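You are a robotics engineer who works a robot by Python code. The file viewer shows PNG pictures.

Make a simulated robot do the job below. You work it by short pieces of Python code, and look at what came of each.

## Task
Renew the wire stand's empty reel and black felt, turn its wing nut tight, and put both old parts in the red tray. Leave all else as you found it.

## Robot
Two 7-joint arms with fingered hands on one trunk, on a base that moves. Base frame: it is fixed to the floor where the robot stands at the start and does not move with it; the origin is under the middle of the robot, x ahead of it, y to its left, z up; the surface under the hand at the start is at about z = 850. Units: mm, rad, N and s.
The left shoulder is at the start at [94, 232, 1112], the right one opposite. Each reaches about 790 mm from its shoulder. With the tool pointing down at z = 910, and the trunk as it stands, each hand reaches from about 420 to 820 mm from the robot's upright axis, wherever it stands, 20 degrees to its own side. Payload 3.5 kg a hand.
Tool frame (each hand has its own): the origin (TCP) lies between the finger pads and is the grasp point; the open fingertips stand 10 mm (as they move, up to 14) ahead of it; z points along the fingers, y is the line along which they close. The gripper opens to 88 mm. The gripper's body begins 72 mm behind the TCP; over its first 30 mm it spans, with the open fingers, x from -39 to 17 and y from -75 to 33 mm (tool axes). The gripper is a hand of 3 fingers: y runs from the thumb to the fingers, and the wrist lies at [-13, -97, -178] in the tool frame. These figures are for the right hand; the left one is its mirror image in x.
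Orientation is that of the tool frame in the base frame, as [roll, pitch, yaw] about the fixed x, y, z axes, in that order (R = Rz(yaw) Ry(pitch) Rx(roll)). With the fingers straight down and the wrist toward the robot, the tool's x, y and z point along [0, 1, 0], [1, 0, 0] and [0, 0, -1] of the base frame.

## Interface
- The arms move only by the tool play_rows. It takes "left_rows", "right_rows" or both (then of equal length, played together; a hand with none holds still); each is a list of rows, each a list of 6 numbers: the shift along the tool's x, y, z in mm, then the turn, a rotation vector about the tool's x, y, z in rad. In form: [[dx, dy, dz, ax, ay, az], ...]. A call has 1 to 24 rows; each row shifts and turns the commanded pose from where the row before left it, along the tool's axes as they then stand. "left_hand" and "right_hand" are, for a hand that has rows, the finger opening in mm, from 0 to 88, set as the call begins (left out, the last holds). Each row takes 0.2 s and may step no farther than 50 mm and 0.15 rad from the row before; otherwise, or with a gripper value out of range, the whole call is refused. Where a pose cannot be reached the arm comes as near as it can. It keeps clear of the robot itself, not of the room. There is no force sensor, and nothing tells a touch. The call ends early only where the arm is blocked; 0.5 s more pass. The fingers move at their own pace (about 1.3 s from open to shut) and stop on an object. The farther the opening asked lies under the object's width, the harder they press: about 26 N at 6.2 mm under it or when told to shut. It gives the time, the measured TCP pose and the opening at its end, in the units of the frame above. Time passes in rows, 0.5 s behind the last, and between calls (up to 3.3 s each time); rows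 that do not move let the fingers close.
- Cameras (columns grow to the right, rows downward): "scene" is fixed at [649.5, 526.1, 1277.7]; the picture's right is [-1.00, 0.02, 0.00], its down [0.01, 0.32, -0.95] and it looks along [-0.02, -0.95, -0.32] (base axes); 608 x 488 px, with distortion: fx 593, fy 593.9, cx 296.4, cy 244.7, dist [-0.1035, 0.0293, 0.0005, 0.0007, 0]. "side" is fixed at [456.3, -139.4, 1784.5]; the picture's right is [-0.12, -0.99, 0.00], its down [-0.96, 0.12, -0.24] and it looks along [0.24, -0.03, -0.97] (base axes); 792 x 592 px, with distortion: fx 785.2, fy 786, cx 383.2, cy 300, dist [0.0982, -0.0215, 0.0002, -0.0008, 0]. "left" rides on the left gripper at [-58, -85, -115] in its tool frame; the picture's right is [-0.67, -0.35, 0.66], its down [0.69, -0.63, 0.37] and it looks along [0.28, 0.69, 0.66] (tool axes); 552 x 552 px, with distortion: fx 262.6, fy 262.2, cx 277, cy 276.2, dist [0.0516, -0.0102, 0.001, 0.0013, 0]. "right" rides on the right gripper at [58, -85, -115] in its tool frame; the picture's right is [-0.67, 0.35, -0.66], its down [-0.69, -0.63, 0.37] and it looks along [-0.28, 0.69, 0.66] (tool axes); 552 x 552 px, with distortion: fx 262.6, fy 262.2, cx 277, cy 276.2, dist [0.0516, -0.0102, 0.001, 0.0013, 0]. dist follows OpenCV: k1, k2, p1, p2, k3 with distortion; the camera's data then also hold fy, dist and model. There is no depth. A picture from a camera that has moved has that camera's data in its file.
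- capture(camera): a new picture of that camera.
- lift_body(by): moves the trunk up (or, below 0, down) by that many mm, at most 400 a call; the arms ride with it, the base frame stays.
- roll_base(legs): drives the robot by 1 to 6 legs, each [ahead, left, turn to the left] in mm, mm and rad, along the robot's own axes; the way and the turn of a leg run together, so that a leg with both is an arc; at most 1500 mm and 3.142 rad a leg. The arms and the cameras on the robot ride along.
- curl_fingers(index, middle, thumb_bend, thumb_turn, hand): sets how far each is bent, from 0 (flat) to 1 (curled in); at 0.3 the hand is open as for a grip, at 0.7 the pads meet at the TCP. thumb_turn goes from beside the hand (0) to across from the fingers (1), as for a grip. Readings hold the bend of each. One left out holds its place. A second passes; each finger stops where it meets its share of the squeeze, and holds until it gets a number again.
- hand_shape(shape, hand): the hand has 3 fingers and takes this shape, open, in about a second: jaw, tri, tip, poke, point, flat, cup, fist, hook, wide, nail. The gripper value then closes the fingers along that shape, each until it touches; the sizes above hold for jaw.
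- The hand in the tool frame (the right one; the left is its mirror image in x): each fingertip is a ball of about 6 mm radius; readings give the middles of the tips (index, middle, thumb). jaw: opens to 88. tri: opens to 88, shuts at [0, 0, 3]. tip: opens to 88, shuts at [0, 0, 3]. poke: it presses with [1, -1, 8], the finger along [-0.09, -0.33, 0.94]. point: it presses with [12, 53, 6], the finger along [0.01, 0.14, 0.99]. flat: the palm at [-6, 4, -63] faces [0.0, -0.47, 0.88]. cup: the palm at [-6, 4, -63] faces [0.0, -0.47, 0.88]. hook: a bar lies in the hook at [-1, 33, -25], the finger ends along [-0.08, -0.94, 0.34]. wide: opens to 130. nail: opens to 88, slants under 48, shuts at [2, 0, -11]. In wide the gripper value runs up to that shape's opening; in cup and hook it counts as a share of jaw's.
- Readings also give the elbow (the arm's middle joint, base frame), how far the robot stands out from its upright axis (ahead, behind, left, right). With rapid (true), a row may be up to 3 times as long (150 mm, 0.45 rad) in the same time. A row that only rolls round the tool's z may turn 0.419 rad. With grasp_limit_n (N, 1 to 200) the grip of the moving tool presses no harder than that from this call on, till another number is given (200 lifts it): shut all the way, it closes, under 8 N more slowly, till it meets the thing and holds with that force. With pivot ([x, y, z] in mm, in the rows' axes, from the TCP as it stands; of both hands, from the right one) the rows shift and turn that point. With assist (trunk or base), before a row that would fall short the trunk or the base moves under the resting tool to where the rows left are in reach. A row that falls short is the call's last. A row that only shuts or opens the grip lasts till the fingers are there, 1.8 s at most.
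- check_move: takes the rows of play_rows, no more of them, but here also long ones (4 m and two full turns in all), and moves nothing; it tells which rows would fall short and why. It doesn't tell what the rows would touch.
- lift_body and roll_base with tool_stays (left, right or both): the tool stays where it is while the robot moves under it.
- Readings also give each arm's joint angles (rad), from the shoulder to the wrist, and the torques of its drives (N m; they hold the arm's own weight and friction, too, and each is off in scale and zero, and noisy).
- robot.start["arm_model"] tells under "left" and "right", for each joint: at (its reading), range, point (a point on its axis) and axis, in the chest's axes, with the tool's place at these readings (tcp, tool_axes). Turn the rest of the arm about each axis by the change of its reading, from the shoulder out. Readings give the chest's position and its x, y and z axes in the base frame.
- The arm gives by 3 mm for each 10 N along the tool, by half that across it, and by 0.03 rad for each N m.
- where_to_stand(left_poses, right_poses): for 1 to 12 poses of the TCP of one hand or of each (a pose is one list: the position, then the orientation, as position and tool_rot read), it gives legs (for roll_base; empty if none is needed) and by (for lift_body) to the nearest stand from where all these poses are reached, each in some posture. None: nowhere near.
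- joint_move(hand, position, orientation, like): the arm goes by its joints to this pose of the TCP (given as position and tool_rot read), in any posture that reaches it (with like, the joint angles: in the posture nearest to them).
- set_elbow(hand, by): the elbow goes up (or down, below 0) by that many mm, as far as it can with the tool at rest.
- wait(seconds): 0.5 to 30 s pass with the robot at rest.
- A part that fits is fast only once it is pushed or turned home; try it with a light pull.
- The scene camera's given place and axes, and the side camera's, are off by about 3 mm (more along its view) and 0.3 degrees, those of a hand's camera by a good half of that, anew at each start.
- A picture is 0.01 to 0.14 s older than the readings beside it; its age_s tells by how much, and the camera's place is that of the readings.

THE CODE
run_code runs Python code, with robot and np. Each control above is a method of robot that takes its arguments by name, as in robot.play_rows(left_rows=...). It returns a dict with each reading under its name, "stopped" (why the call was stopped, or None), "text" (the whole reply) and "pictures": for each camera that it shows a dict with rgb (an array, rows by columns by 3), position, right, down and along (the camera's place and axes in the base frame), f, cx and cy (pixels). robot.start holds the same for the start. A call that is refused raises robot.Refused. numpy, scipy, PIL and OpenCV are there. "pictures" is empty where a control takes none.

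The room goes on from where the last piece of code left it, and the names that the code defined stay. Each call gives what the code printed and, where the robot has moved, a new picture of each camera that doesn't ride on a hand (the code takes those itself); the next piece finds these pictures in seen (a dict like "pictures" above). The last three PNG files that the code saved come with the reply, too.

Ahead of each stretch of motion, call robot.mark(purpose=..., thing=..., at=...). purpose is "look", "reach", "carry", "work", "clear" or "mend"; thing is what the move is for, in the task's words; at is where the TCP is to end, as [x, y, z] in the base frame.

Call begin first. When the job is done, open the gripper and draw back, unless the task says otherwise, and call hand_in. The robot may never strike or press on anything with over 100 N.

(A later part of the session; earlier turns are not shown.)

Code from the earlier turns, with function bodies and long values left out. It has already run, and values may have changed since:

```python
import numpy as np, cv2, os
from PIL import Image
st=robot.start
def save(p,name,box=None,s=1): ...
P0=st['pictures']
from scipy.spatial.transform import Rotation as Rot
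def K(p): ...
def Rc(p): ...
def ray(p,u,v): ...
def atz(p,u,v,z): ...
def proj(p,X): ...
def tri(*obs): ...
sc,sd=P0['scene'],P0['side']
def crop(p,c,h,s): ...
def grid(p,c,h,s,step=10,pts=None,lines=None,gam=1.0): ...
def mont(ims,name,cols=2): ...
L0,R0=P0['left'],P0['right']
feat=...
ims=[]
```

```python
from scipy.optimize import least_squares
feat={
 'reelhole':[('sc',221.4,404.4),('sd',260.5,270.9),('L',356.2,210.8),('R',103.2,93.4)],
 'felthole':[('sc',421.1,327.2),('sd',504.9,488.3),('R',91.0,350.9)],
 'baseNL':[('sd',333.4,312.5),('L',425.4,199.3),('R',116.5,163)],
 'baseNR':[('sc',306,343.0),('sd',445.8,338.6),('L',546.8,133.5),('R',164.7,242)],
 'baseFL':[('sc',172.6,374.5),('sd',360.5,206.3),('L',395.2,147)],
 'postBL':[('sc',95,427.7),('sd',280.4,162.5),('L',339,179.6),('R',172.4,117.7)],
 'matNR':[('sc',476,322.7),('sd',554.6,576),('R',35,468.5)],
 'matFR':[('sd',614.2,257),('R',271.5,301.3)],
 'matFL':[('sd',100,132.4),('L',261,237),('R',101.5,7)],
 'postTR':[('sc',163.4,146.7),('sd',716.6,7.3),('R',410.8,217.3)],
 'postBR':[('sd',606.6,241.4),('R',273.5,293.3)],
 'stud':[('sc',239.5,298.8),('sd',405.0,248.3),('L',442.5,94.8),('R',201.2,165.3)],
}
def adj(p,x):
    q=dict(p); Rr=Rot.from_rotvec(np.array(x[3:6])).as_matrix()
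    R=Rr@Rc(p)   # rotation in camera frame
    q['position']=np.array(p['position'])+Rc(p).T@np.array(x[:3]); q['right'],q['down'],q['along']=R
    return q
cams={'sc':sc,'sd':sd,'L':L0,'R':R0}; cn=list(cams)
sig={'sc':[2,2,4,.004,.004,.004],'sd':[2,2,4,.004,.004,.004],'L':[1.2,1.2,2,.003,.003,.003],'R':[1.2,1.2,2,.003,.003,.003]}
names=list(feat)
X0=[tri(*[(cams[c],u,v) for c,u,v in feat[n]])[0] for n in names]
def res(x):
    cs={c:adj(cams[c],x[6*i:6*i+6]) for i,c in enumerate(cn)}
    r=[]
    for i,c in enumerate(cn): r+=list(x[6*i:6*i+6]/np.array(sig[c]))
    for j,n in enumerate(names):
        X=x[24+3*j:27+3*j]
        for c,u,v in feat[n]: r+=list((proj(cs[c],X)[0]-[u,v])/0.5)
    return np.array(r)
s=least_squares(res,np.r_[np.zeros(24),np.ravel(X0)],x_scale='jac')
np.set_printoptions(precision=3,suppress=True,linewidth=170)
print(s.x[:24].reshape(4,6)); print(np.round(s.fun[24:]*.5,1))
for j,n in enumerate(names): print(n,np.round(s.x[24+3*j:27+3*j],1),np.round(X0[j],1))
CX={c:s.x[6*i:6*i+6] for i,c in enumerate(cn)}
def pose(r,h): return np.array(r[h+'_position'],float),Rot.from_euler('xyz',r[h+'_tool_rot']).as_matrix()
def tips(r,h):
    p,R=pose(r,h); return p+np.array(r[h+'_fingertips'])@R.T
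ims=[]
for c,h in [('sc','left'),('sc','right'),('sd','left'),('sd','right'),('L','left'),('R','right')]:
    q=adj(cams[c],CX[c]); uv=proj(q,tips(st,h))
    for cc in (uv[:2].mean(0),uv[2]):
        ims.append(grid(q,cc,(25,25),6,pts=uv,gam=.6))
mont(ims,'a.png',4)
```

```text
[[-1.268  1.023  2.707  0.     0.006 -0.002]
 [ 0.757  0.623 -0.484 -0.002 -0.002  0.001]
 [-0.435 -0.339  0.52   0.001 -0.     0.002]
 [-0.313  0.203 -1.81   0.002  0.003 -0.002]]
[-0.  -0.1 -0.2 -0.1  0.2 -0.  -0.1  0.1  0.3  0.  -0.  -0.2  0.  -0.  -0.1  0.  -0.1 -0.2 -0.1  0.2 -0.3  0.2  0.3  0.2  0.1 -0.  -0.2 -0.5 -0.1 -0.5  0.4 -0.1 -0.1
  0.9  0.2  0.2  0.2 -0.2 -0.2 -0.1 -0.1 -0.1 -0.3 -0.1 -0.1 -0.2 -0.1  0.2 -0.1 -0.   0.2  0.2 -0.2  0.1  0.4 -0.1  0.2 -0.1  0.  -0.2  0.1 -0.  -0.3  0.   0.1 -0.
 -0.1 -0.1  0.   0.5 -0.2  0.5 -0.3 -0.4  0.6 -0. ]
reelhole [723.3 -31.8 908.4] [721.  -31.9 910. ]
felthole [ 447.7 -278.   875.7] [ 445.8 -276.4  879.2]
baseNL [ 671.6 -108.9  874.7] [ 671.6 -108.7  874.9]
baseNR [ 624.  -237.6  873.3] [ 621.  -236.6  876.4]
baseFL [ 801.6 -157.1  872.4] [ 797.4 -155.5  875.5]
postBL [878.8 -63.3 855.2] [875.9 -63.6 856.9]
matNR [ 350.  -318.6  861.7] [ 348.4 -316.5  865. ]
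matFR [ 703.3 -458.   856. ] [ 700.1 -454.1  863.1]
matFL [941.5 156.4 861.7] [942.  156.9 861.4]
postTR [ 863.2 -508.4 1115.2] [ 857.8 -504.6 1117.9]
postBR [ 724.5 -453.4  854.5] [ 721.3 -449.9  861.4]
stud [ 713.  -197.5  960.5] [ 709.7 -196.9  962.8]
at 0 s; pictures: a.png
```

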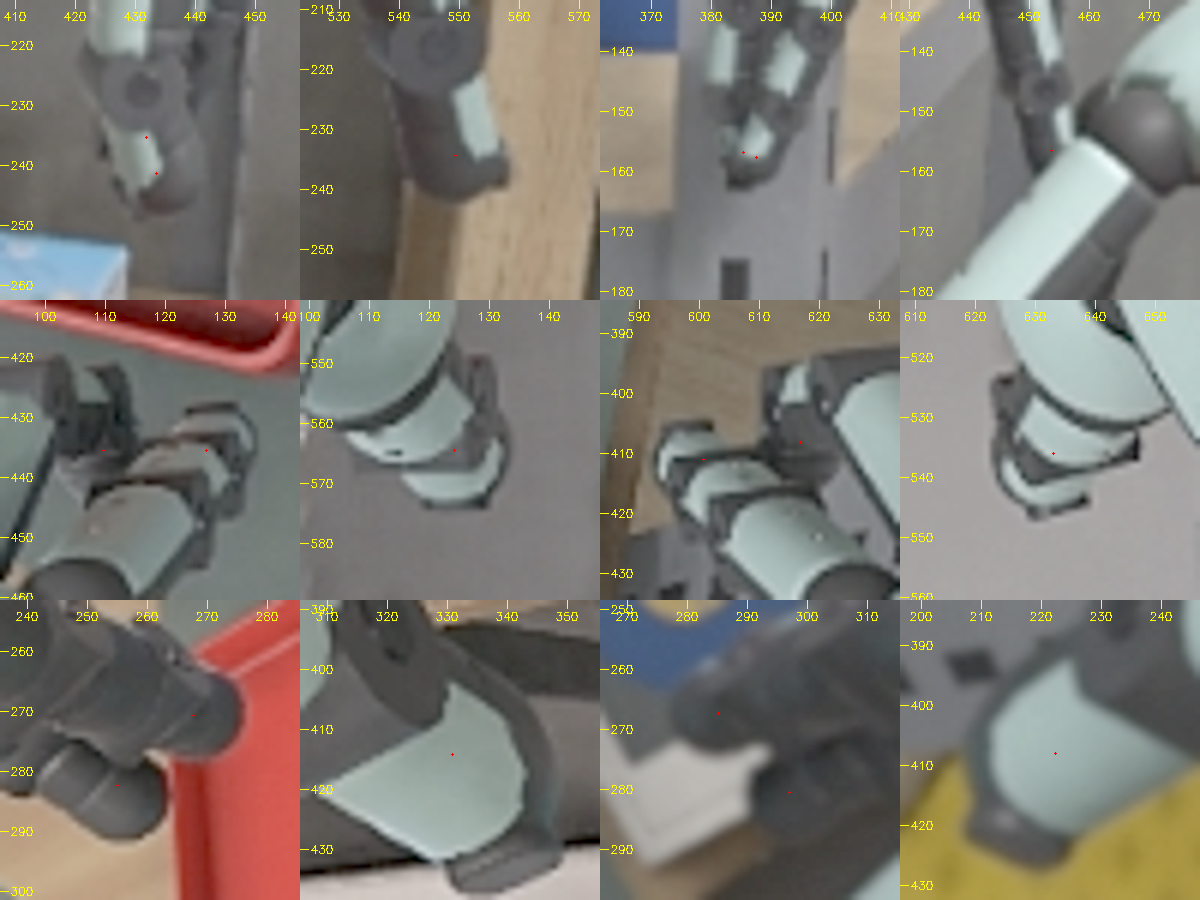

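```python
from scipy.ndimage import map_coordinates, gaussian_filter
def A(p,name):
    return adj(p,CX[{'scene':'sc','side':'sd','left':'L','right':'R'}[name]])
def AP(d): return {k:A(v,k) for k,v in d.items()}
Q0=AP(P0)
def circ(c,r,angs,n=None):
    a=np.radians(np.array(angs,float)); d=np.c_[np.cos(a),np.sin(a),0*a]
    if n is not None:
        d[:,2]=-(d[:,0]*n[0]+d[:,1]*n[1])
    return np.array(c[:3])+r*d
def edgepts(p,c,r,angs,w=2.5,minc=6,n=None,chan=None):
    uv=proj(p,circ(c,r,angs,n)); t=proj(p,circ(c,r,np.array(angs)+1.,n))-proj(p,circ(c,r,np.array(angs)-1.,n))
    t/=np.linalg.norm(t,axis=1)[:,None]; nn=np.c_[t[:,1],-t[:,0]]
    s=np.arange(-w-1,w+1.01,.25); out=[]
    im=p['rgb'].astype(float)
    if chan is not None: im=(im@np.array(chan))[:,:,None]
    for a,u,m,tt in zip(angs,uv,nn,t):
        pr=0
        for k in(-.7,0,.7):
            xy=u+s[:,None]*m+k*tt
            pr=pr+np.array([map_coordinates(im[:,:,ch],[xy[:,1],xy[:,0]],order=1,mode='nearest') for ch in range(im.shape[2])])/3
        g=np.linalg.norm(pr[:,4:]-pr[:,:-4],axis=0); ss=s[2:-2]
        i=np.argmax(g[2:-2])+2
        if g[i]<minc or i in(2,len(g)-3): continue
        lo,hi=max(i-4,0),min(i+5,len(g)); ww=np.clip(g[lo:hi]-.5*g[i],0,None)
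        out.append((a,*(u+m*(ww@ss[lo:hi])/ww.sum())))
    return np.array(out).reshape(-1,3)
def fitc(views,c,r,fix=(),w=2.5,it=3,tilt=False,verbose=True,minc=6,chan=None):
    x=np.array([*c,r,0,0],float); names=['x','y','z','r','nx','ny']
    free=[i for i,k in enumerate(names) if k not in fix and (i<4 or tilt)]
    for k in range(it):
        E=[(p,edgepts(p,x[:3],x[3],angs,w if k==0 else min(w,1.8),minc,x[4:],chan)) for p,angs in views]
        def f(y):
            z=x.copy(); z[free]=y; rr=[]
            for p,e in E:
                if len(e)==0: continue
                uv=proj(p,circ(z[:3],z[3],e[:,0],z[4:])); t=proj(p,circ(z[:3],z[3],e[:,0]+1,z[4:]))-proj(p,circ(z[:3],z[3],e[:,0]-1,z[4:]))
                t/=np.linalg.norm(t,axis=1)[:,None]; d=e[:,1:]-uv
                rr+=list(d[:,0]*t[:,1]-d[:,1]*t[:,0])
            return np.array(rr)
        s=least_squares(f,x[free],loss='cauchy',f_scale=.4); x[free]=s.x
    if verbose: print(np.round(x[:4],2),np.round(x[4:],3) if tilt else '', 'n',[len(e) for p,e in E],'mad',round(float(np.median(abs(s.fun))),2))
    return x
def far(p,c,half=80,step=4):
    a=np.degrees(np.arctan2(c[1]-p['position'][1],c[0]-p['position'][0])); return np.arange(a-half,a+half+.1,step)
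def near(p,c,half=80,step=4): return far(p,c,half,step)+180
ALL=np.arange(0,360,5.)
S,D,L,R=Q0['scene'],Q0['side'],Q0['left'],Q0['right']
print('new reel top'); nr=fitc([(S,ALL),(D,ALL),(L,ALL),(R,ALL)],(723.3,-31.8,908.4),57.5)
print('hole'); fitc([(S,ALL),(D,ALL),(L,ALL),(R,ALL)],(723.3,-31.8,908.4),8)
print('felt'); nf=fitc([(S,ALL),(D,ALL),(R,ALL)],(447.7,-278,875.7),27.5)
print('hole'); fitc([(S,ALL),(D,ALL),(R,ALL)],(447.7,-278,875.7),8)
print('spacer'); sp=fitc([(S,ALL),(D,ALL),(L,ALL),(R,ALL)],(713,-197.5,949),23.5)
print('old reel'); orl=fitc([(S,ALL),(D,ALL),(L,ALL),(R,ALL)],(713,-197.5,936),57,w=4)
print('nut hub'); hb=fitc([(S,ALL),(D,ALL),(L,ALL)],(713,-197.5,958),11.3)
ims=[]
for p in (S,D,L,R):
    pts=np.vstack([proj(p,circ(x[:3],x[3],ALL)) for x in (sp,orl,hb)])
    ims.append(grid(p,proj(p,[713,-197,925])[0],(62,62),5,pts=pts,gam=.7))
mont(ims,'a.png')
ims=[]
for p in (S,D,L,R):
    pts=np.vstack([proj(p,circ([nr[0],nr[1],z],nr[3],ALL)) for z in (nr[2],861.5)])
    ims.append(grid(p,proj(p,[723,-32,890])[0],(62,62),5,pts=pts,gam=.7))
mont(ims,'b.png')
for n,uv in dict(trayFL=(80,208),trayFR=(203,235),trayNR=(146,424),trayNL=(13,391)).items(): print(n,atz(D,*uv,885))
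```

```text
new reel top
[723.24 -31.81 908.39  57.88]  n [72, 72, 70, 72] mad 0.14
hole
[723.28 -31.9  908.32   7.72]  n [72, 72, 72, 72] mad 0.1
felt
[ 447.71 -278.2   875.64   27.21]  n [72, 72, 72] mad 0.16
hole
[ 447.65 -278.13  875.53    7.49]  n [72, 72, 72] mad 0.14
spacer
[ 712.77 -197.4   949.96   24.  ]  n [61, 72, 72, 71] mad 0.17
old reel
[ 712.77 -197.42  938.01   57.86]  n [57, 71, 60, 70] mad 0.17
nut hub
[ 712.49 -197.4   959.45   12.03]  n [63, 72, 64] mad 0.3
trayFL [833.948 176.478 885.   ]
trayFR [783.009  34.907 885.   ]
trayNR [567.447 112.696 885.   ]
trayNL [623.696 256.047 885.   ]
at 0 s; pictures: a.png, b.png
```

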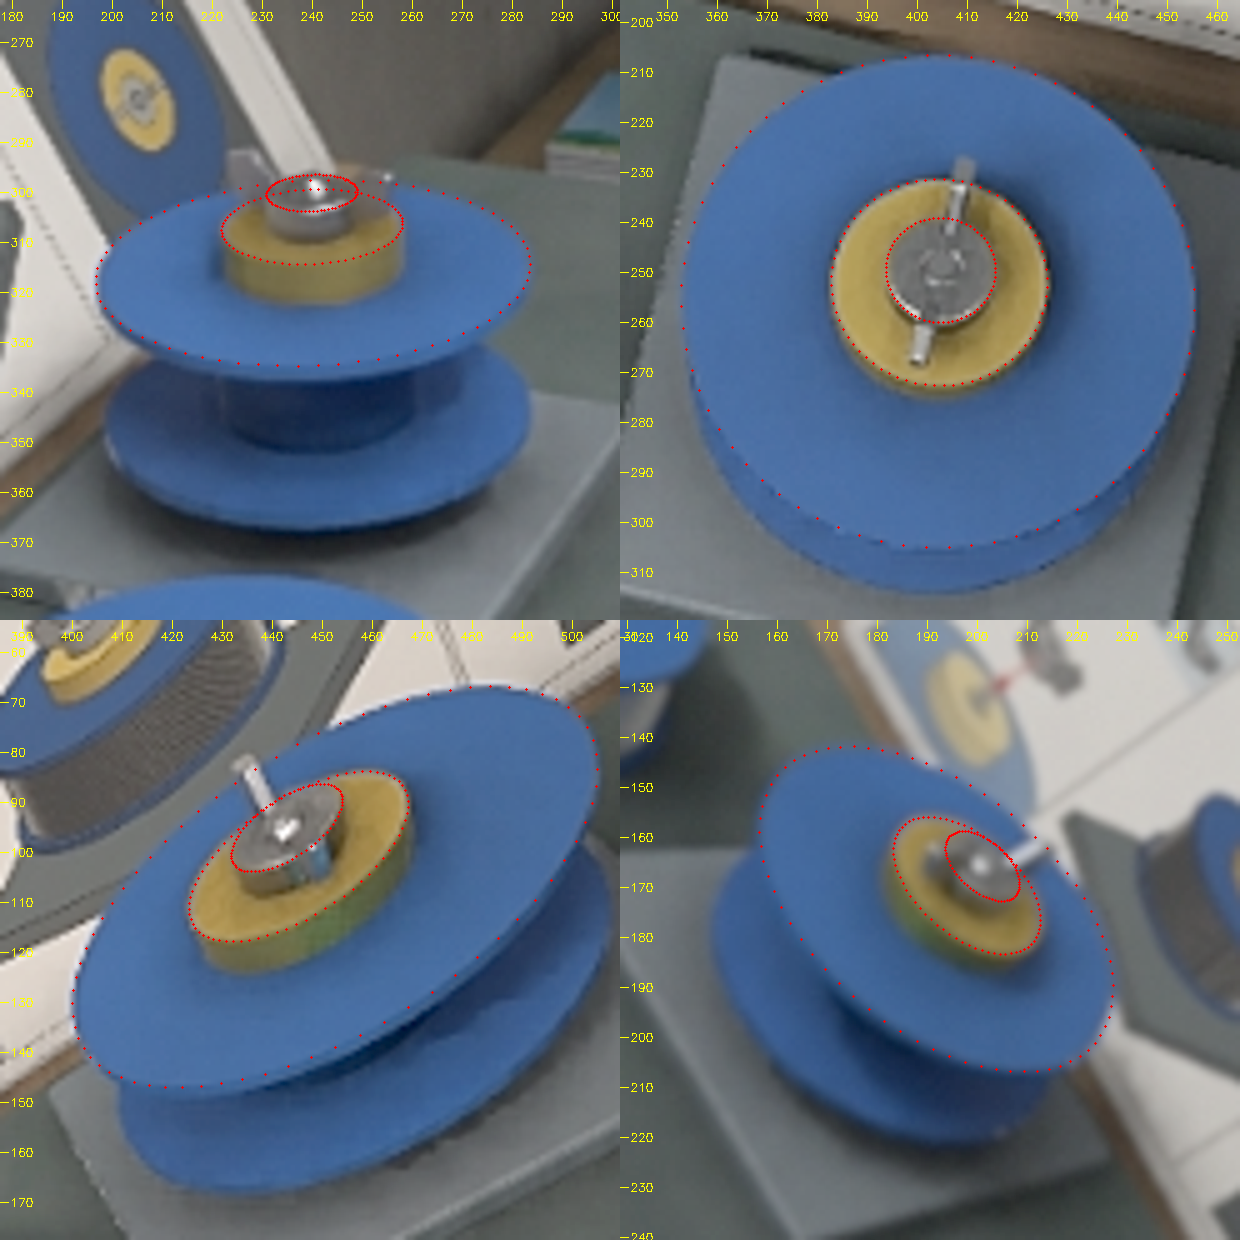

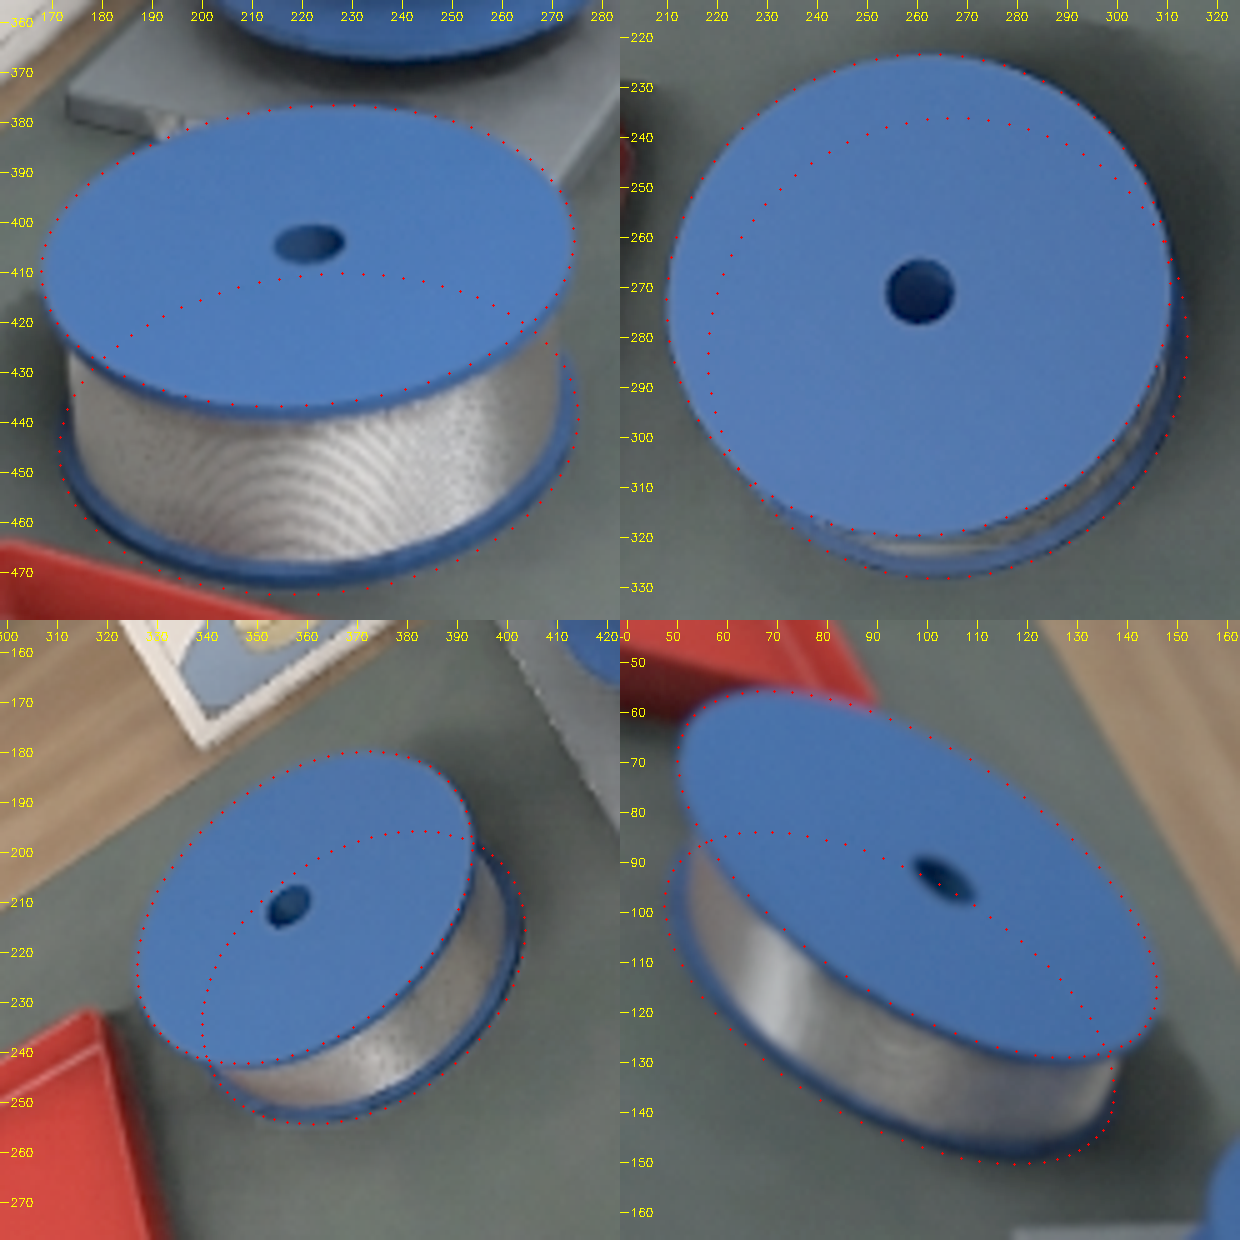

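```python
for z in (700,863,1000,1100,1200,1300):
    print(z,[np.round(atz(D,u,v,z)[:2]) for u,v in ((660,400),(660,440),(780,363),(780,420),(668,395),(740,60))])
for u,v in ((376,100),(408,100),(372,280),(395,280),(378,165),(168,150),(378,190)):
    o,d=ray(S,u,v); print((u,v),[np.round(o+d*(y-o[1])/d[1]) for y in (-380,-420,-500,-560)])
print('mat front',[np.round(atz(D,u,v,863)) for u,v in ((0,428),(250,492),(554,576))])
# wings
print(tri((S,224,291.5),(D,409.6,227.5),(L,434,81.2),(R,212,161)))
print(tri((S,255.3,296.8),(D,400,267.8),(L,448.3,99.3),(R,190.7,161.8)))
fitc([(S,near(S,nr,70)),(L,near(L,nr,70))],(723.24,-31.81,863.5),57.88,fix=('x','y','r'),w=1.5)
fitc([(S,near(S,nf,50))],(447.7,-278.2,870),27.2,fix=('x','y','r'),w=1.5)
AM=st['arm_model']
def fk(h,q,chest=None):
    m=AM[h]; R=np.eye(3); t=np.zeros(3); pts=[];ax=[]
    for i in range(7):
        a=np.array(m['axis'][i]);a=a/np.linalg.norm(a);p=np.array(m['point'][i])
        pts.append(R@p+t); ax.append(R@a)
        Ri=Rot.from_rotvec(a*(q[i]-m['at'][i])).as_matrix()
        t=R@(p-Ri@p)+t; R=R@Ri
    tcp=R@np.array(m['tcp'])+t; T=R@np.array(m['tool_axes']).T
    if chest is not None:
        cp,cR=chest; return cR@tcp+cp,cR@T,np.array(pts)@cR.T+cp,np.array(ax)@cR.T
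    return tcp,T,np.array(pts),np.array(ax)
def chest(r): return np.array(r['chest position']),np.array(r['chest axes']).T
for h in('left','right'):
    a=fk(h,st[h+'_joint angles'],chest(st)); print(h,a[0],st[h+'_position']); print(a[2])
def Rdown(yaw,tilt=0.):
    # yaw: heading of the tool's y axis (thumb->fingers) in degrees
    return Rot.from_euler('xyz',[np.pi,0,np.pi/2+np.radians(yaw)]).as_matrix()
def rpy(R): return list(Rot.from_matrix(R).as_euler('xyz'))
print(Rdown(0))
N=[712.8,-197.4,958]
for lo,hi in ((-30,60),(-60,120),(-30,150),(-90,90)):
    ps=[N+rpy(Rdown(y)) for y in np.linspace(lo,hi,7)]
    r=robot.where_to_stand(right_poses=ps); print('R',lo,hi,r['text'])
    ps=[N+rpy(Rdown(-y)) for y in np.linspace(lo,hi,7)]
    r=robot.where_to_stand(left_poses=ps); print('L',-lo,-hi,r['text'])
```

```text
700 [array([ 537., -533.]), array([ 484., -521.]), array([ 568., -703.]), array([ 493., -684.]), array([ 542., -545.]), array([1025., -753.])]
863 [array([ 525., -474.]), array([ 480., -464.]), array([ 551., -618.]), array([ 487., -602.]), array([ 529., -484.]), array([ 939., -661.])]
1000 [array([ 514., -424.]), array([ 476., -416.]), array([ 537., -547.]), array([ 482., -533.]), array([ 518., -433.]), array([ 867., -583.])]
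1100 [array([ 507., -388.]), array([ 474., -381.]), array([ 526., -495.]), array([ 479., -483.]), array([ 510., -396.]), array([ 815., -527.])]
1200 [array([ 499., -352.]), array([ 471., -346.]), array([ 516., -444.]), array([ 476., -433.]), array([ 502., -358.]), array([ 762., -470.])]
1300 [array([ 492., -316.]), array([ 468., -310.]), array([ 506., -392.]), array([ 472., -383.]), array([ 494., -321.]), array([ 710., -414.])]
(376, 100) [array([ 514., -380., 1202.]), array([ 508., -420., 1199.]), array([ 496., -500., 1193.]), array([ 486., -560., 1188.])]
(408, 100) [array([ 465., -380., 1202.]), array([ 457., -420., 1199.]), array([ 441., -500., 1193.]), array([ 428., -560., 1188.])]
(372, 280) [array([ 510., -380.,  913.]), array([ 504., -420.,  896.]), array([ 491., -500.,  864.]), array([ 482., -560.,  840.])]
(395, 280) [array([ 472., -380.,  912.]), array([ 464., -420.,  896.]), array([ 448., -500.,  864.]), array([ 436., -560.,  840.])]
(378, 165) [array([ 507., -380., 1103.]), array([ 501., -420., 1096.]), array([ 488., -500., 1081.]), array([ 479., -560., 1069.])]
(168, 150) [array([ 830., -380., 1130.]), array([ 838., -420., 1123.]), array([ 854., -500., 1110.]), array([ 866., -560., 1101.])]
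(378, 190) [array([ 506., -380., 1064.]), array([ 499., -420., 1054.]), array([ 487., -500., 1036.]), array([ 477., -560., 1022.])]
mat front [array([587., 280., 863.]), array([479.,   7., 863.]), array([ 350., -318.,  863.])]
(array([ 732.907, -204.183,  968.449]), [1.1, 1.59, 1.25, 3.46])
(array([ 690.812, -188.476,  967.757]), [0.69, 1.04, 0.22, 0.51])
[723.24 -31.81 862.76  57.88]  n [30, 35] mad 0.09
[ 447.7  -278.2   869.61   27.2 ]  n [26] mad 0.08
left [ 478.093   65.54  1134.121] [481.1, 64.4, 1131.0]
[[  71.709  173.407 1087.609]
 [  94.569  232.076 1111.553]
 [ 165.143  275.9   1146.954]
 [ 340.219  353.302 1239.886]
 [ 369.936  268.146 1272.505]
 [ 380.582   77.985 1311.564]
 [ 413.766   78.073 1267.781]]
right [ 448.916 -333.514 1129.729] [452.6, -334.2, 1125.7]
[[  71.674 -172.594 1087.577]
 [  95.119 -234.009 1102.568]
 [ 102.445 -320.335 1128.323]
 [ 143.359 -515.112 1203.373]
 [ 219.265 -475.313 1246.532]
 [ 351.449 -346.369 1307.235]
 [ 384.697 -346.33  1263.405]]
[[ 0.  1.  0.]
 [ 1. -0. -0.]
 [ 0.  0. -1.]]
R -30 60 legs: [[150.0, 0.0, 0.0]]
by: 0.0
L 30 -60 legs: [[300.0, -75.0, 0.0]]
by: 0.0
R -60 120 legs: [[225.0, 0.0, 0.0]]
by: 0.0
L 60 -120 legs: [[150.0, -75.0, 0.0], [0.0, 0.0, -0.524]]
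by: 0.0
R -30 150 legs: [[225.0, 0.0, 0.0]]
by: 0.0
L 30 -150 legs: [[225.0, -75.0, 0.0], [0.0, 0.0, -0.524]]
by: 0.0
R -90 90 legs: [[150.0, 0.0, 0.0]]
by: -100.0
L 90 -90 legs: [[150.0, -225.0, 0.0], [0.0, 0.0, -0.262]]
by: 0.0
at 0 s; pictures: scene, side
```

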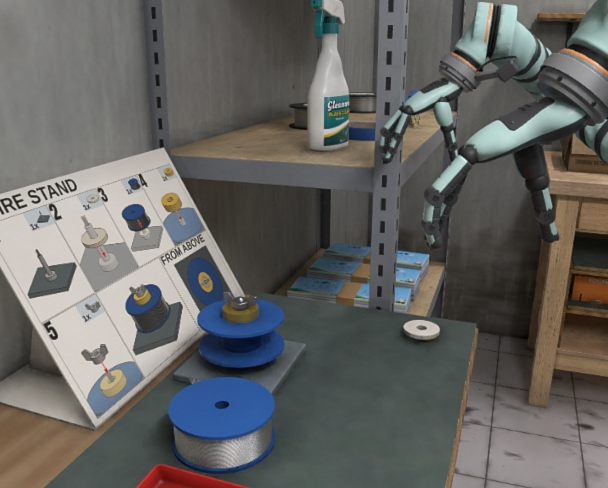

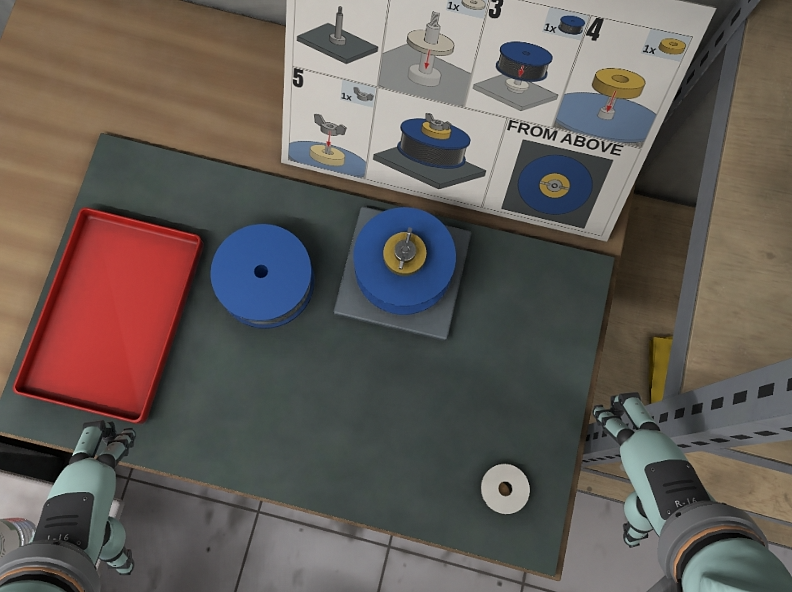

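```python
p,Rt=pose(st,'left')
def toolgrid(cam,p,Rt,x,c,h,s):
    im=grid(cam,c,h,s,gam=.7,step=20); x0=int(round(c[0]-h[0]));y0=int(round(c[1]-h[1]))
    for y in range(-100,81,20):
        for z in range(-140,21,20):
            u,v=proj(cam,p+Rt@np.array([x,y,z]))[0]; cv2.circle(im,(int((u-x0+.5)*s),int((v-y0+.5)*s)),4 if (y==0 or z==0) else 2,(255,0,0),-1)
    return im
Image.fromarray(toolgrid(S,p,Rt,0,(505,160),(100,100),5)).save('a.png')
def mkrows(p0,R0_,poses):
    rows=[];p=np.array(p0,float);Rr=R0_
    for q,Rq in poses:
        rows.append([*(Rr.T@(np.array(q,float)-p)),*Rot.from_matrix(Rr.T@Rq).as_rotvec()]);p=np.array(q,float);Rr=Rq
    return [[float(a) for a in r] for r in rows]
p,Rt=pose(st,'right')
r=robot.check_move(right_rows=mkrows(p,Rt,[([712,-197,1030],Rdown(0)),(N,Rdown(0))]+[(N,Rdown(y)) for y in range(15,181,15)]))
print(r)
r=robot.check_move(right_rows=mkrows(p,Rt,[([712,-197,1030],Rdown(0)),(N,Rdown(0))]+[(N,Rdown(-y)) for y in range(15,181,15)]))
print(r['text'])
for u,v in ((269,441),(389,428),(405,500),(355,480),(383,400),(350,392)):
    print((u,v),[np.round(atz(L,u,v,z)[:2]) for z in (0,300,450,600)])
for u,v in ((0,440),(80,455),(15,540)): print([np.round(atz(D,u,v,z)[:2]) for z in (0,300,450,600)])
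```

```text
{'stopped': None, 'text': 'right hand would fall short: row 7, 8, 9, 10, 11, 12, 13, 14 (row 7: the arm is stretched; short by 2.0 mm and 0.157 rad; no clear posture reaches the last pose from here; it does with the base 200.0 mm ahead and 0.0 to the left; with assist the robot looks for a place from which the rows are in reach)\nright fingertips at the last pose, as now bent (base frame): [[662.0, -202.0, 959.0], [661.0, -188.0, 958.0], [761.0, -197.0, 961.0]]', 'right hand would fall short': 'row 7, 8, 9, 10, 11, 12, 13, 14 (row 7: the arm is stretched; short by 2.0 mm and 0.157 rad; no clear posture reaches the last pose from here; it does with the base 200.0 mm ahead and 0.0 to the left; with assist the robot looks for a place from which the rows are in reach)', 'right fingertips at the last pose, as now bent (base frame)': [[662.0, -202.0, 959.0], [661.0, -188.0, 958.0], [761.0, -197.0, 961.0]], 'pictures': {}}
right hand would fall short: row 8, 9, 10, 11, 12, 13, 14 (row 8: the arm is stretched; short by 2.0 mm and 0.279 rad; no clear posture reaches the last pose from here; it does with the base 200.0 mm ahead and 0.0 to the left; with assist the robot looks for a place from which the rows are in reach)
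right fingertips at the last pose, as now bent (base frame): [[662.0, -202.0, 959.0], [661.0, -188.0, 958.0], [761.0, -197.0, 961.0]]
(269, 441) [array([ 845., 1052.]), array([737., 800.]), array([683., 674.]), array([629., 548.])]
(389, 428) [array([604., 436.]), array([554., 332.]), array([529., 280.]), array([504., 228.])]
(405, 500) [array([407., 530.]), array([404., 403.]), array([403., 340.]), array([402., 277.])]
(355, 480) [array([524., 680.]), array([494., 517.]), array([478., 436.]), array([463., 355.])]
(383, 400) [array([695., 391.]), array([623., 298.]), array([587., 252.]), array([551., 205.])]
(350, 392) [array([797., 504.]), array([700., 384.]), array([652., 324.]), array([604., 264.])]
[array([685., 673.]), array([646., 536.]), array([627., 468.]), array([608., 400.])]
[array([629., 505.]), array([600., 397.]), array([585., 342.]), array([571., 288.])]
[array([471., 641.]), array([468., 510.]), array([467., 444.]), array([466., 378.])]
at 0 s; pictures: scene, side, a.png
```

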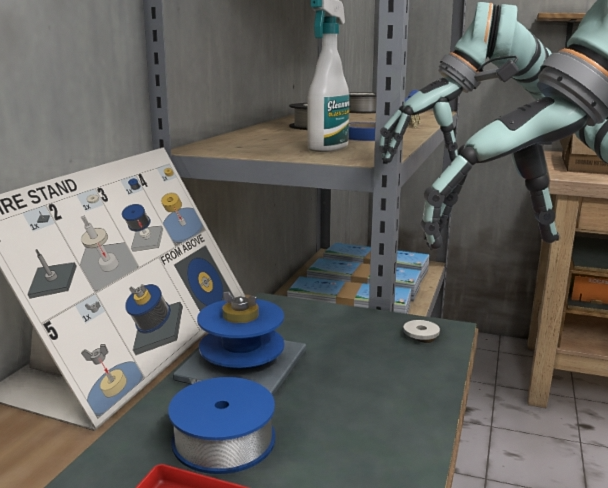

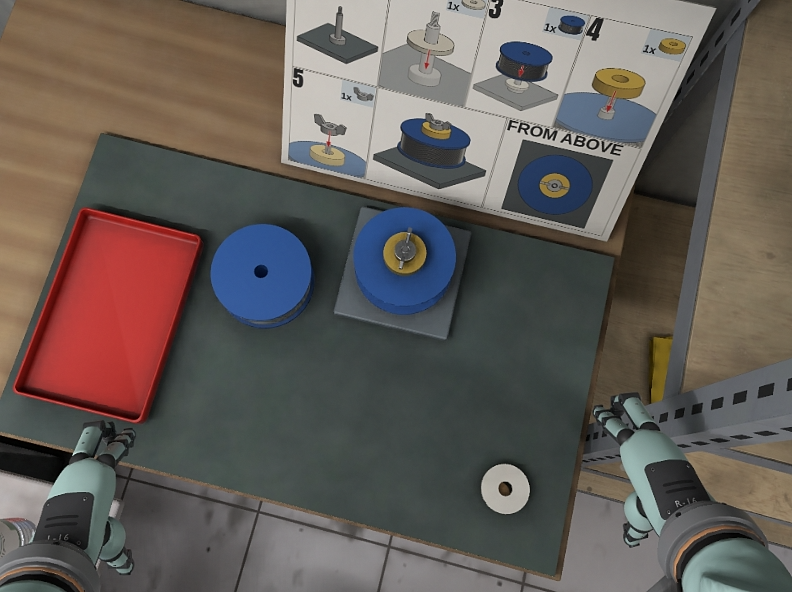

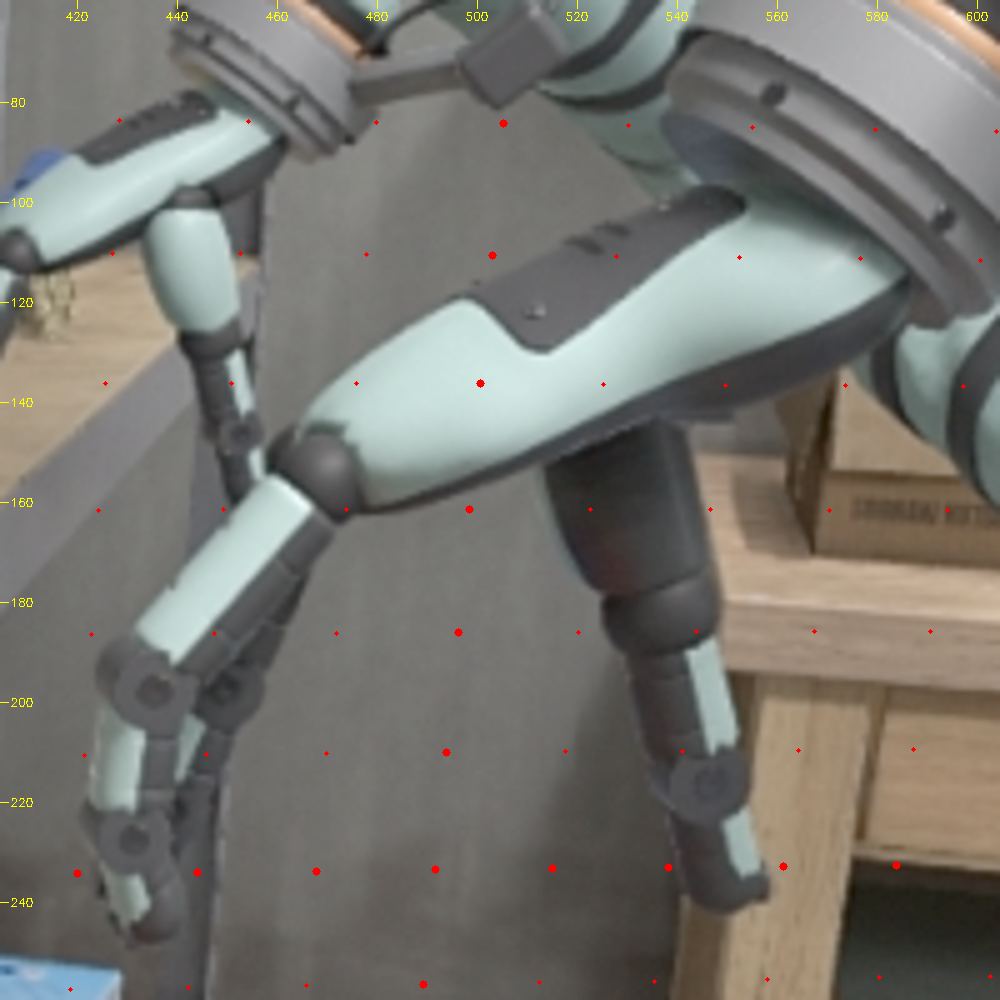

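```python
def ik(h,q0,p,Rg,ch,qref=None,it=60):
    rg=np.array(AM[h]['range']); q=np.array(q0,float)
    for k in range(it):
        t,T,pts,ax=fk(h,q,ch)
        e=np.r_[(np.array(p)-t)/300.,Rot.from_matrix(Rg@T.T).as_rotvec()]
        if np.linalg.norm(e)<1e-4: break
        J=np.vstack([np.cross(ax,t-pts).T/300.,ax.T])
        mid=rg.mean(1);hw=(rg[:,1]-rg[:,0])/2
        W=np.diag(1/(1+ (abs(q-mid)/hw)**8*10))
        dq=W@J.T@np.linalg.solve(J@W@J.T+1e-4*np.eye(6),e)
        dq*=min(1,.2/np.abs(dq).max()); q=np.clip(q+dq,rg[:,0]+.03,rg[:,1]-.03)
    t,T,pts,ax=fk(h,q,ch)
    return q,np.linalg.norm(np.array(p)-t)+300*np.linalg.norm(Rot.from_matrix(Rg@T.T).as_rotvec()),pts
def chest_at(x,y,hd):
    Rz=Rot.from_euler('z',hd,degrees=True).as_matrix(); cp,cR=chest(st); return Rz@cp+[x,y,0],Rz@cR
def yawrange(h,b,P,y0):
    ch=chest_at(*b); q=np.array(st[h+'_joint angles']); t,T,_,_=fk(h,q,ch)
    for a in np.linspace(0,1,10): q,e,_=ik(h,q,t+(np.array(P)-t)*a,Rdown(b[2]+(y0-b[2])*a),ch)
    if e>1: return None
    out=[]
    for sg in(-1,1):
        qq=q.copy();y=y0
        while abs(y-y0)<220:
            q2,e,pts=ik(h,qq,P,Rdown(y+5*sg),ch)
            if e>1:break
            qq=q2;y+=5*sg;el=pts[3]
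        out.append((y,np.round(qq,2),np.round(el)))
    return out
print(yawrange('right',(0,0,0),N,0))
for b in ((150,-27,-32),(130,-40,-35),(150,-60,-30),(170,-30,-35),(120,-60,-40)):
    print(b)
    for o in yawrange('left',b,N,-20): print('   ',o)
```

```text
[(-70, array([ 1.8 ,  0.37, -1.21,  0.43,  1.57, -2.05,  2.29]), array([ 396., -203., 1119.])), (60, array([ 1.61,  0.62, -0.66,  0.49,  2.03, -1.63, -0.44]), array([ 391., -297., 1097.]))]
(150, -27, -32)
    (-160, array([ 1.49,  0.71, -0.76,  0.99,  2.8 , -2.4 , -0.63]), array([ 648.,   53., 1071.]))
    (65, array([ 2.41,  0.41, -2.49,  1.27,  2.83, -1.74,  2.97]), array([ 542.,  -56., 1271.]))
(130, -40, -35)
    (-155, array([ 1.42,  0.83, -0.72,  1.06,  2.78, -2.35, -0.6 ]), array([ 640.,   56., 1067.]))
    (65, array([ 2.4 ,  0.53, -2.51,  1.34,  2.76, -1.72,  2.97]), array([ 542.,  -59., 1277.]))
(150, -60, -30)
    (-155, array([ 1.44,  0.77, -0.74,  1.11,  2.77, -2.33, -0.59]), array([ 648.,   61., 1064.]))
    (65, array([ 2.44,  0.46, -2.48,  1.38,  2.76, -1.69,  2.97]), array([ 544.,  -62., 1283.]))
(170, -30, -35)
    (-160, array([ 1.41,  0.84, -0.75,  1.22,  2.79, -2.28, -0.59]), array([ 680.,   71., 1063.]))
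    (60, array([ 2.48,  0.49, -2.51,  1.48,  2.74, -1.63,  2.97]), array([ 560.,  -56., 1296.]))
(120, -60, -40)
    (-155, array([ 1.3 ,  1.03, -0.67,  1.2 ,  2.83, -2.33, -0.61]), array([ 644.,   59., 1066.]))
    (60, array([ 2.44,  0.75, -2.53,  1.56,  2.57, -1.64,  2.97]), array([ 555.,  -56., 1294.]))
at 0 s; pictures: none, as the robot has not moved
```

```python
ch=chest_at(140,-40,-33); p,Rt=pose(st,'right')
q=np.array(st['right_joint angles'])
for a in np.linspace(0,1,6):
    q,e,pts=ik('right',q,p,Rt,chest_at(140*a,-40*a*a,-33*a))
print(q,e,pts[3])
assert e<1
robot.mark(purpose='reach',thing='wing nut',at=[713,-197,963])
r=robot.roll_base(legs=[[147,1,-0.576]],tool_stays='right')
print(r['text']); cur=r
```

```text
[ 1.87   1.137 -0.855  2.137  2.172 -1.806  1.495] 8.835970605746582e-06 [ 188.356 -557.546 1203.703]
clock: 5.2
left_position: [576.2, -248.3, 1131.1]
left_tool_rot: [-3.141, -0.001, 0.996]
left_finger_gap: 87.8
left_shape: jaw
left_bend: [0.3, 0.3, 0.3, 0.97]
left_fingertips: [[-4.6, 48.8, 2.5], [9.2, 50.7, 3.2], [0.3, -49.8, 1.3]]
left_joint angles: [2.073, 0.974, -1.103, 1.932, 2.166, -2.101, 2.122]
left_joint torques: [7.7, 3.07, 7.22, -2.05, -0.23, -0.17, -0.02]
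left_elbow: [615.4, 74.2, 1243.1]
right_position: [448.9, -334.0, 1125.8]
right_tool_rot: [-3.141, 0.001, 1.57]
right_finger_gap: 87.6
right_shape: jaw
right_bend: [0.3, 0.3, 0.3, 0.97]
right_fingertips: [[5.0, 49.0, 1.7], [-9.1, 49.9, 3.0], [-0.7, -50.4, 1.5]]
right_joint angles: [1.902, 1.152, -0.878, 2.147, 2.176, -1.787, 1.492]
right_joint torques: [13.39, 1.96, 2.87, -2.01, -0.27, 0.03, 0.02]
right_elbow: [182.6, -556.9, 1208.8]
trunk travel left (down, up): [-175.0, 280.0]
robot x, y, heading: [135.0, -41.4, -0.577]
stands out: [545.0, 255.0, 414.0, 478.0]
chest position: [167.9, -59.9, 1094.1]
chest axes: [[0.8207, -0.532, -0.2087], [0.544, 0.8391, 0.0004], [0.1749, -0.1139, 0.978]]
at 5 s; pictures: scene, side
```

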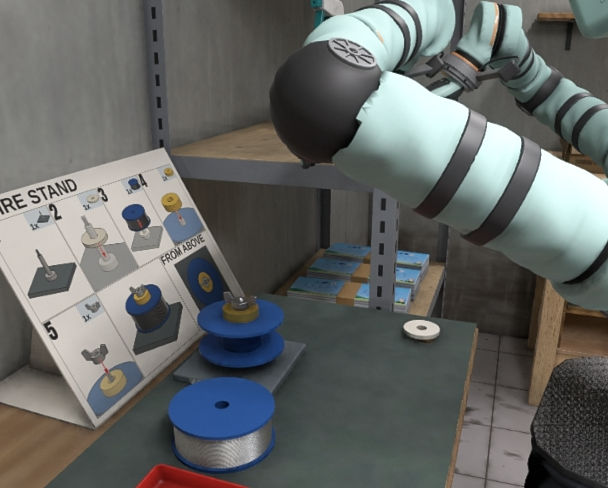

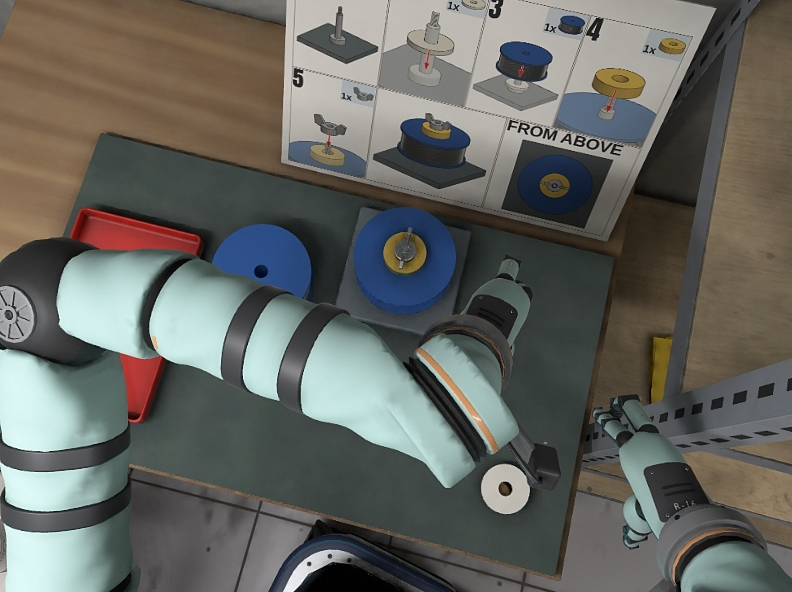

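```python
from scipy.spatial.transform import Slerp
CMD={h:pose(cur,h) for h in('left','right')}
def yawof(R): return np.degrees(np.arctan2(R[1,1],R[0,1]))
def cap(*names):
    out={}
    for n in names:
        r=robot.capture(camera=n); out[n]=A(r['pictures'][n],n)
    return out
def path(start,way,vs=40.,ws=.14,ease=True,n=None):
    """smooth path through waypoints (p,R); returns list of poses"""
    ps=[np.array(start[0],float)]+[np.array(w[0],float) for w in way]; Rs=[start[1]]+[w[1] for w in way]
    d=[max(np.linalg.norm(ps[i+1]-ps[i])/(way[i][2] if len(way[i])>2 else vs),np.linalg.norm(Rot.from_matrix(Rs[i].T@Rs[i+1]).as_rotvec())/ws,1e-6) for i in range(len(way))]
    T=np.r_[0,np.cumsum(d)]; sl=Slerp(T,Rot.from_matrix(np.array(Rs)))
    if n is None: n=int(np.ceil(T[-1]+(1 if ease else 0)-1e-9))
    n=max(n,1)
    w=np.ones(n)
    if ease and n>=3: w[0]=w[-1]=.5
    ts=np.cumsum(w)/w.sum()*T[-1]; ts[-1]=T[-1]
    P=np.array(ps)
    return [(np.array([np.interp(t,T,P[:,k]) for k in range(3)]),sl(min(t,T[-1])).as_matrix()) for t in ts]
def brief(r,h):
    p,Rr=pose(r,h); c=CMD[h]
    print(h,'t',r['clock'],'p',np.round(p,1),'yaw %.1f'%yawof(Rr),'dp',np.round(p-c[0],1),'drot',np.round(Rot.from_matrix(Rr@c[1].T).as_rotvec(),3),'gap',r[h+'_finger_gap'],'stopped',r['stopped'])
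    print('   tips',r[h+'_fingertips'],'bend',r[h+'_bend'],'elbow',r[h+'_elbow']); print('   q',r[h+'_joint angles'],'tau',r[h+'_joint torques'])
LOG=[]
def play(h,poses,grip=None,quiet=False,**kw):
    global cur
    rows=mkrows(*CMD[h],poses)
    for i in range(0,len(rows),24):
        a={h+'_rows':rows[i:i+24]}
        if grip is not None and i==0: a[h+'_hand']=float(grip)
        r=robot.play_rows(**a,**kw); cur=r; LOG.append({k:v for k,v in r.items() if k!='pictures'})
        CMD[h]=poses[min(i+24,len(rows))-1]
        if r['stopped']:
            print('STOPPED',r['text']); break
    if not quiet: brief(r,h)
    return r
def check(h,poses):
    r=robot.check_move(**{h+'_rows':mkrows(*CMD[h],poses)}); print(r['text']); return r
Q1=cap('left','right','scene','side')
save(Q1['left'],'a.png',None,2)
print(fitc([(Q1['left'],ALL)],(712.8,-197.4,950),24,fix=('r',)))
print(fitc([(Q1['left'],ALL)],(712.8,-197.4,938),57.9,fix=('r',)))
print(fitc([(Q1['right'],ALL)],(447.7,-278.2,875.6),27.2,fix=('r',)))
NX=np.array([712.8,-197.4,0]); Z=np.array([0,0,1.])
check('left',[(NX+1000*Z,Rdown(-105)),(NX+963*Z,Rdown(-105))]+[(NX+963*Z,Rdown(y)) for y in range(-90,91,10)])
check('left',[(NX+1000*Z,Rdown(-105)),(NX+963*Z,Rdown(-105))]+[(NX+963*Z,Rdown(y)) for y in (-60,-15,30,55,10,-35,-80,-110,-120,-130,-140,-150,-160,-170)])
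```

```text
[ 708.42 -197.95  956.25   24.  ]  n [48] mad 0.13
[ 708.416 -197.951  956.25    24.       0.       0.   ]
[ 711.71 -197.48  940.15   57.9 ]  n [51] mad 0.12
[ 711.706 -197.481  940.151   57.9      0.       0.   ]
[ 446.86 -277.9   878.21   27.2 ]  n [72] mad 0.06
[ 446.859 -277.903  878.214   27.2      0.       0.   ]
left hand would fall short: row 20, 21 (row 20: joint 3, 5, 7 at its end (1 is at the shoulder); short by 1.0 mm and 0.175 rad; another posture of the arm reaches the last pose; with assist the robot looks for a place from which the rows are in reach)
left fingertips at the last pose, as now bent (base frame): [[717.0, -146.0, 963.0], [703.0, -145.0, 962.0], [712.0, -245.0, 964.0]]
left hand would fall short: row 16 (row 16: joint 5 at its end (1 is at the shoulder); short by 1.0 mm and 0.157 rad; another posture of the arm reaches the last pose; with assist the robot looks for a place from which the rows are in reach)
left fingertips at the last pose, as now bent (base frame): [[663.0, -199.0, 963.0], [664.0, -213.0, 962.0], [761.0, -186.0, 964.0]]
at 5 s; pictures: scene, side, a.png
```

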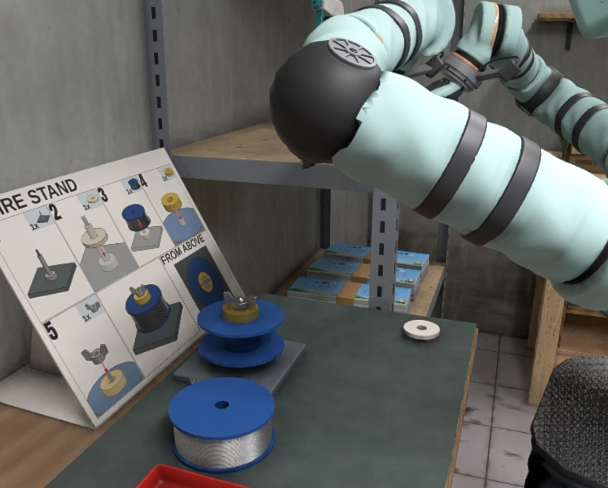

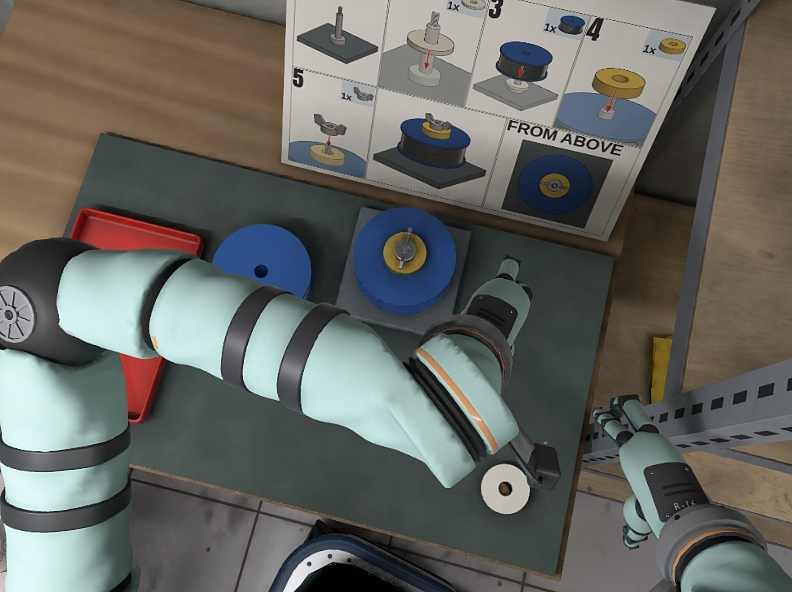

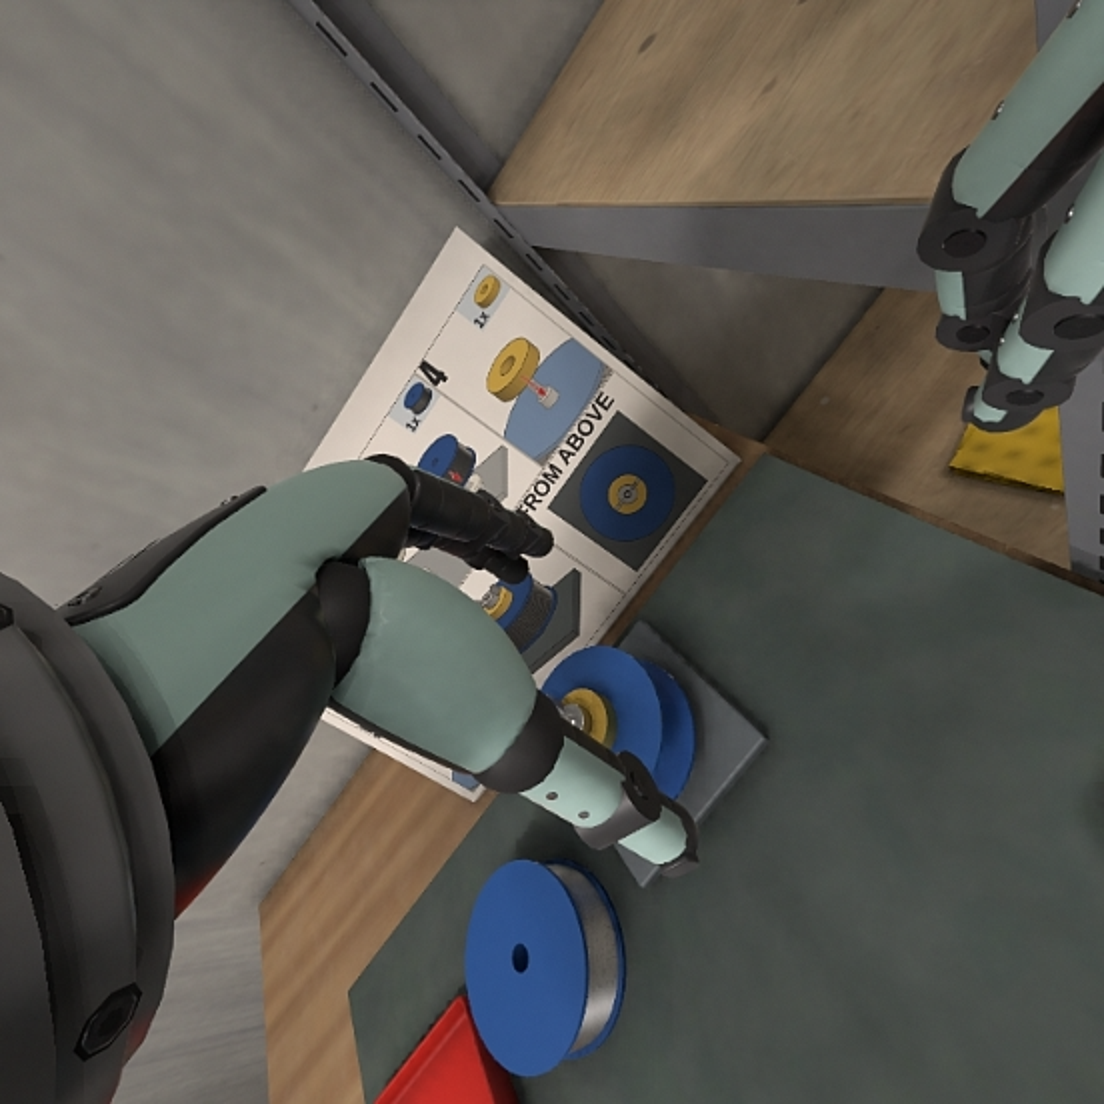

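```python
robot.mark(purpose='reach',thing='wing nut',at=[713,-197,963])
r=play('left',path(CMD['left'],[(NX+[-25,-9,1030],Rdown(-95)),(NX+990*Z,Rdown(-108),25)]),grip=56)
Q2=cap('left','scene','side')
save(Q2['left'],'a.png',None,2)
print(fitc([(Q2['left'],ALL)],(712.8,-197.4,950),24,fix=('r',)))
print(fitc([(Q2['left'],ALL)],(712.8,-197.4,938),57.9,fix=('r',)))
Image.fromarray(grid(Q2['scene'],(240,275),(60,60),9,pts=proj(Q2['scene'],tips(cur,'left')),gam=.7)).save('b.png')
```

```text
left t 8.4 p [ 713.1 -195.3  991.4] yaw -108.0 dp [0.3 2.1 1.4] drot [ 0.001  0.004 -0.001] gap 58.1 stopped None
   tips [[-5.1, 33.8, 4.9], [8.9, 33.8, 4.0], [0.0, -34.8, 3.2]] bend [0.44, 0.44, 0.43, 0.99] elbow [641.0, 130.9, 1045.0]
   q [1.253, 0.946, -0.483, 1.517, 2.25, -1.845, 0.021] tau [9.67, 7.26, 7.65, 0.95, 0.37, 0.27, -0.04]
[ 714.83 -199.49  948.94   24.  ]  n [63] mad 0.06
[ 714.83  -199.487  948.939   24.       0.       0.   ]
[ 714.78 -199.2   937.52   57.9 ]  n [66] mad 0.08
[ 714.784 -199.198  937.519   57.9      0.       0.   ]
at 8 s; pictures: scene, side, a.png, b.png
```

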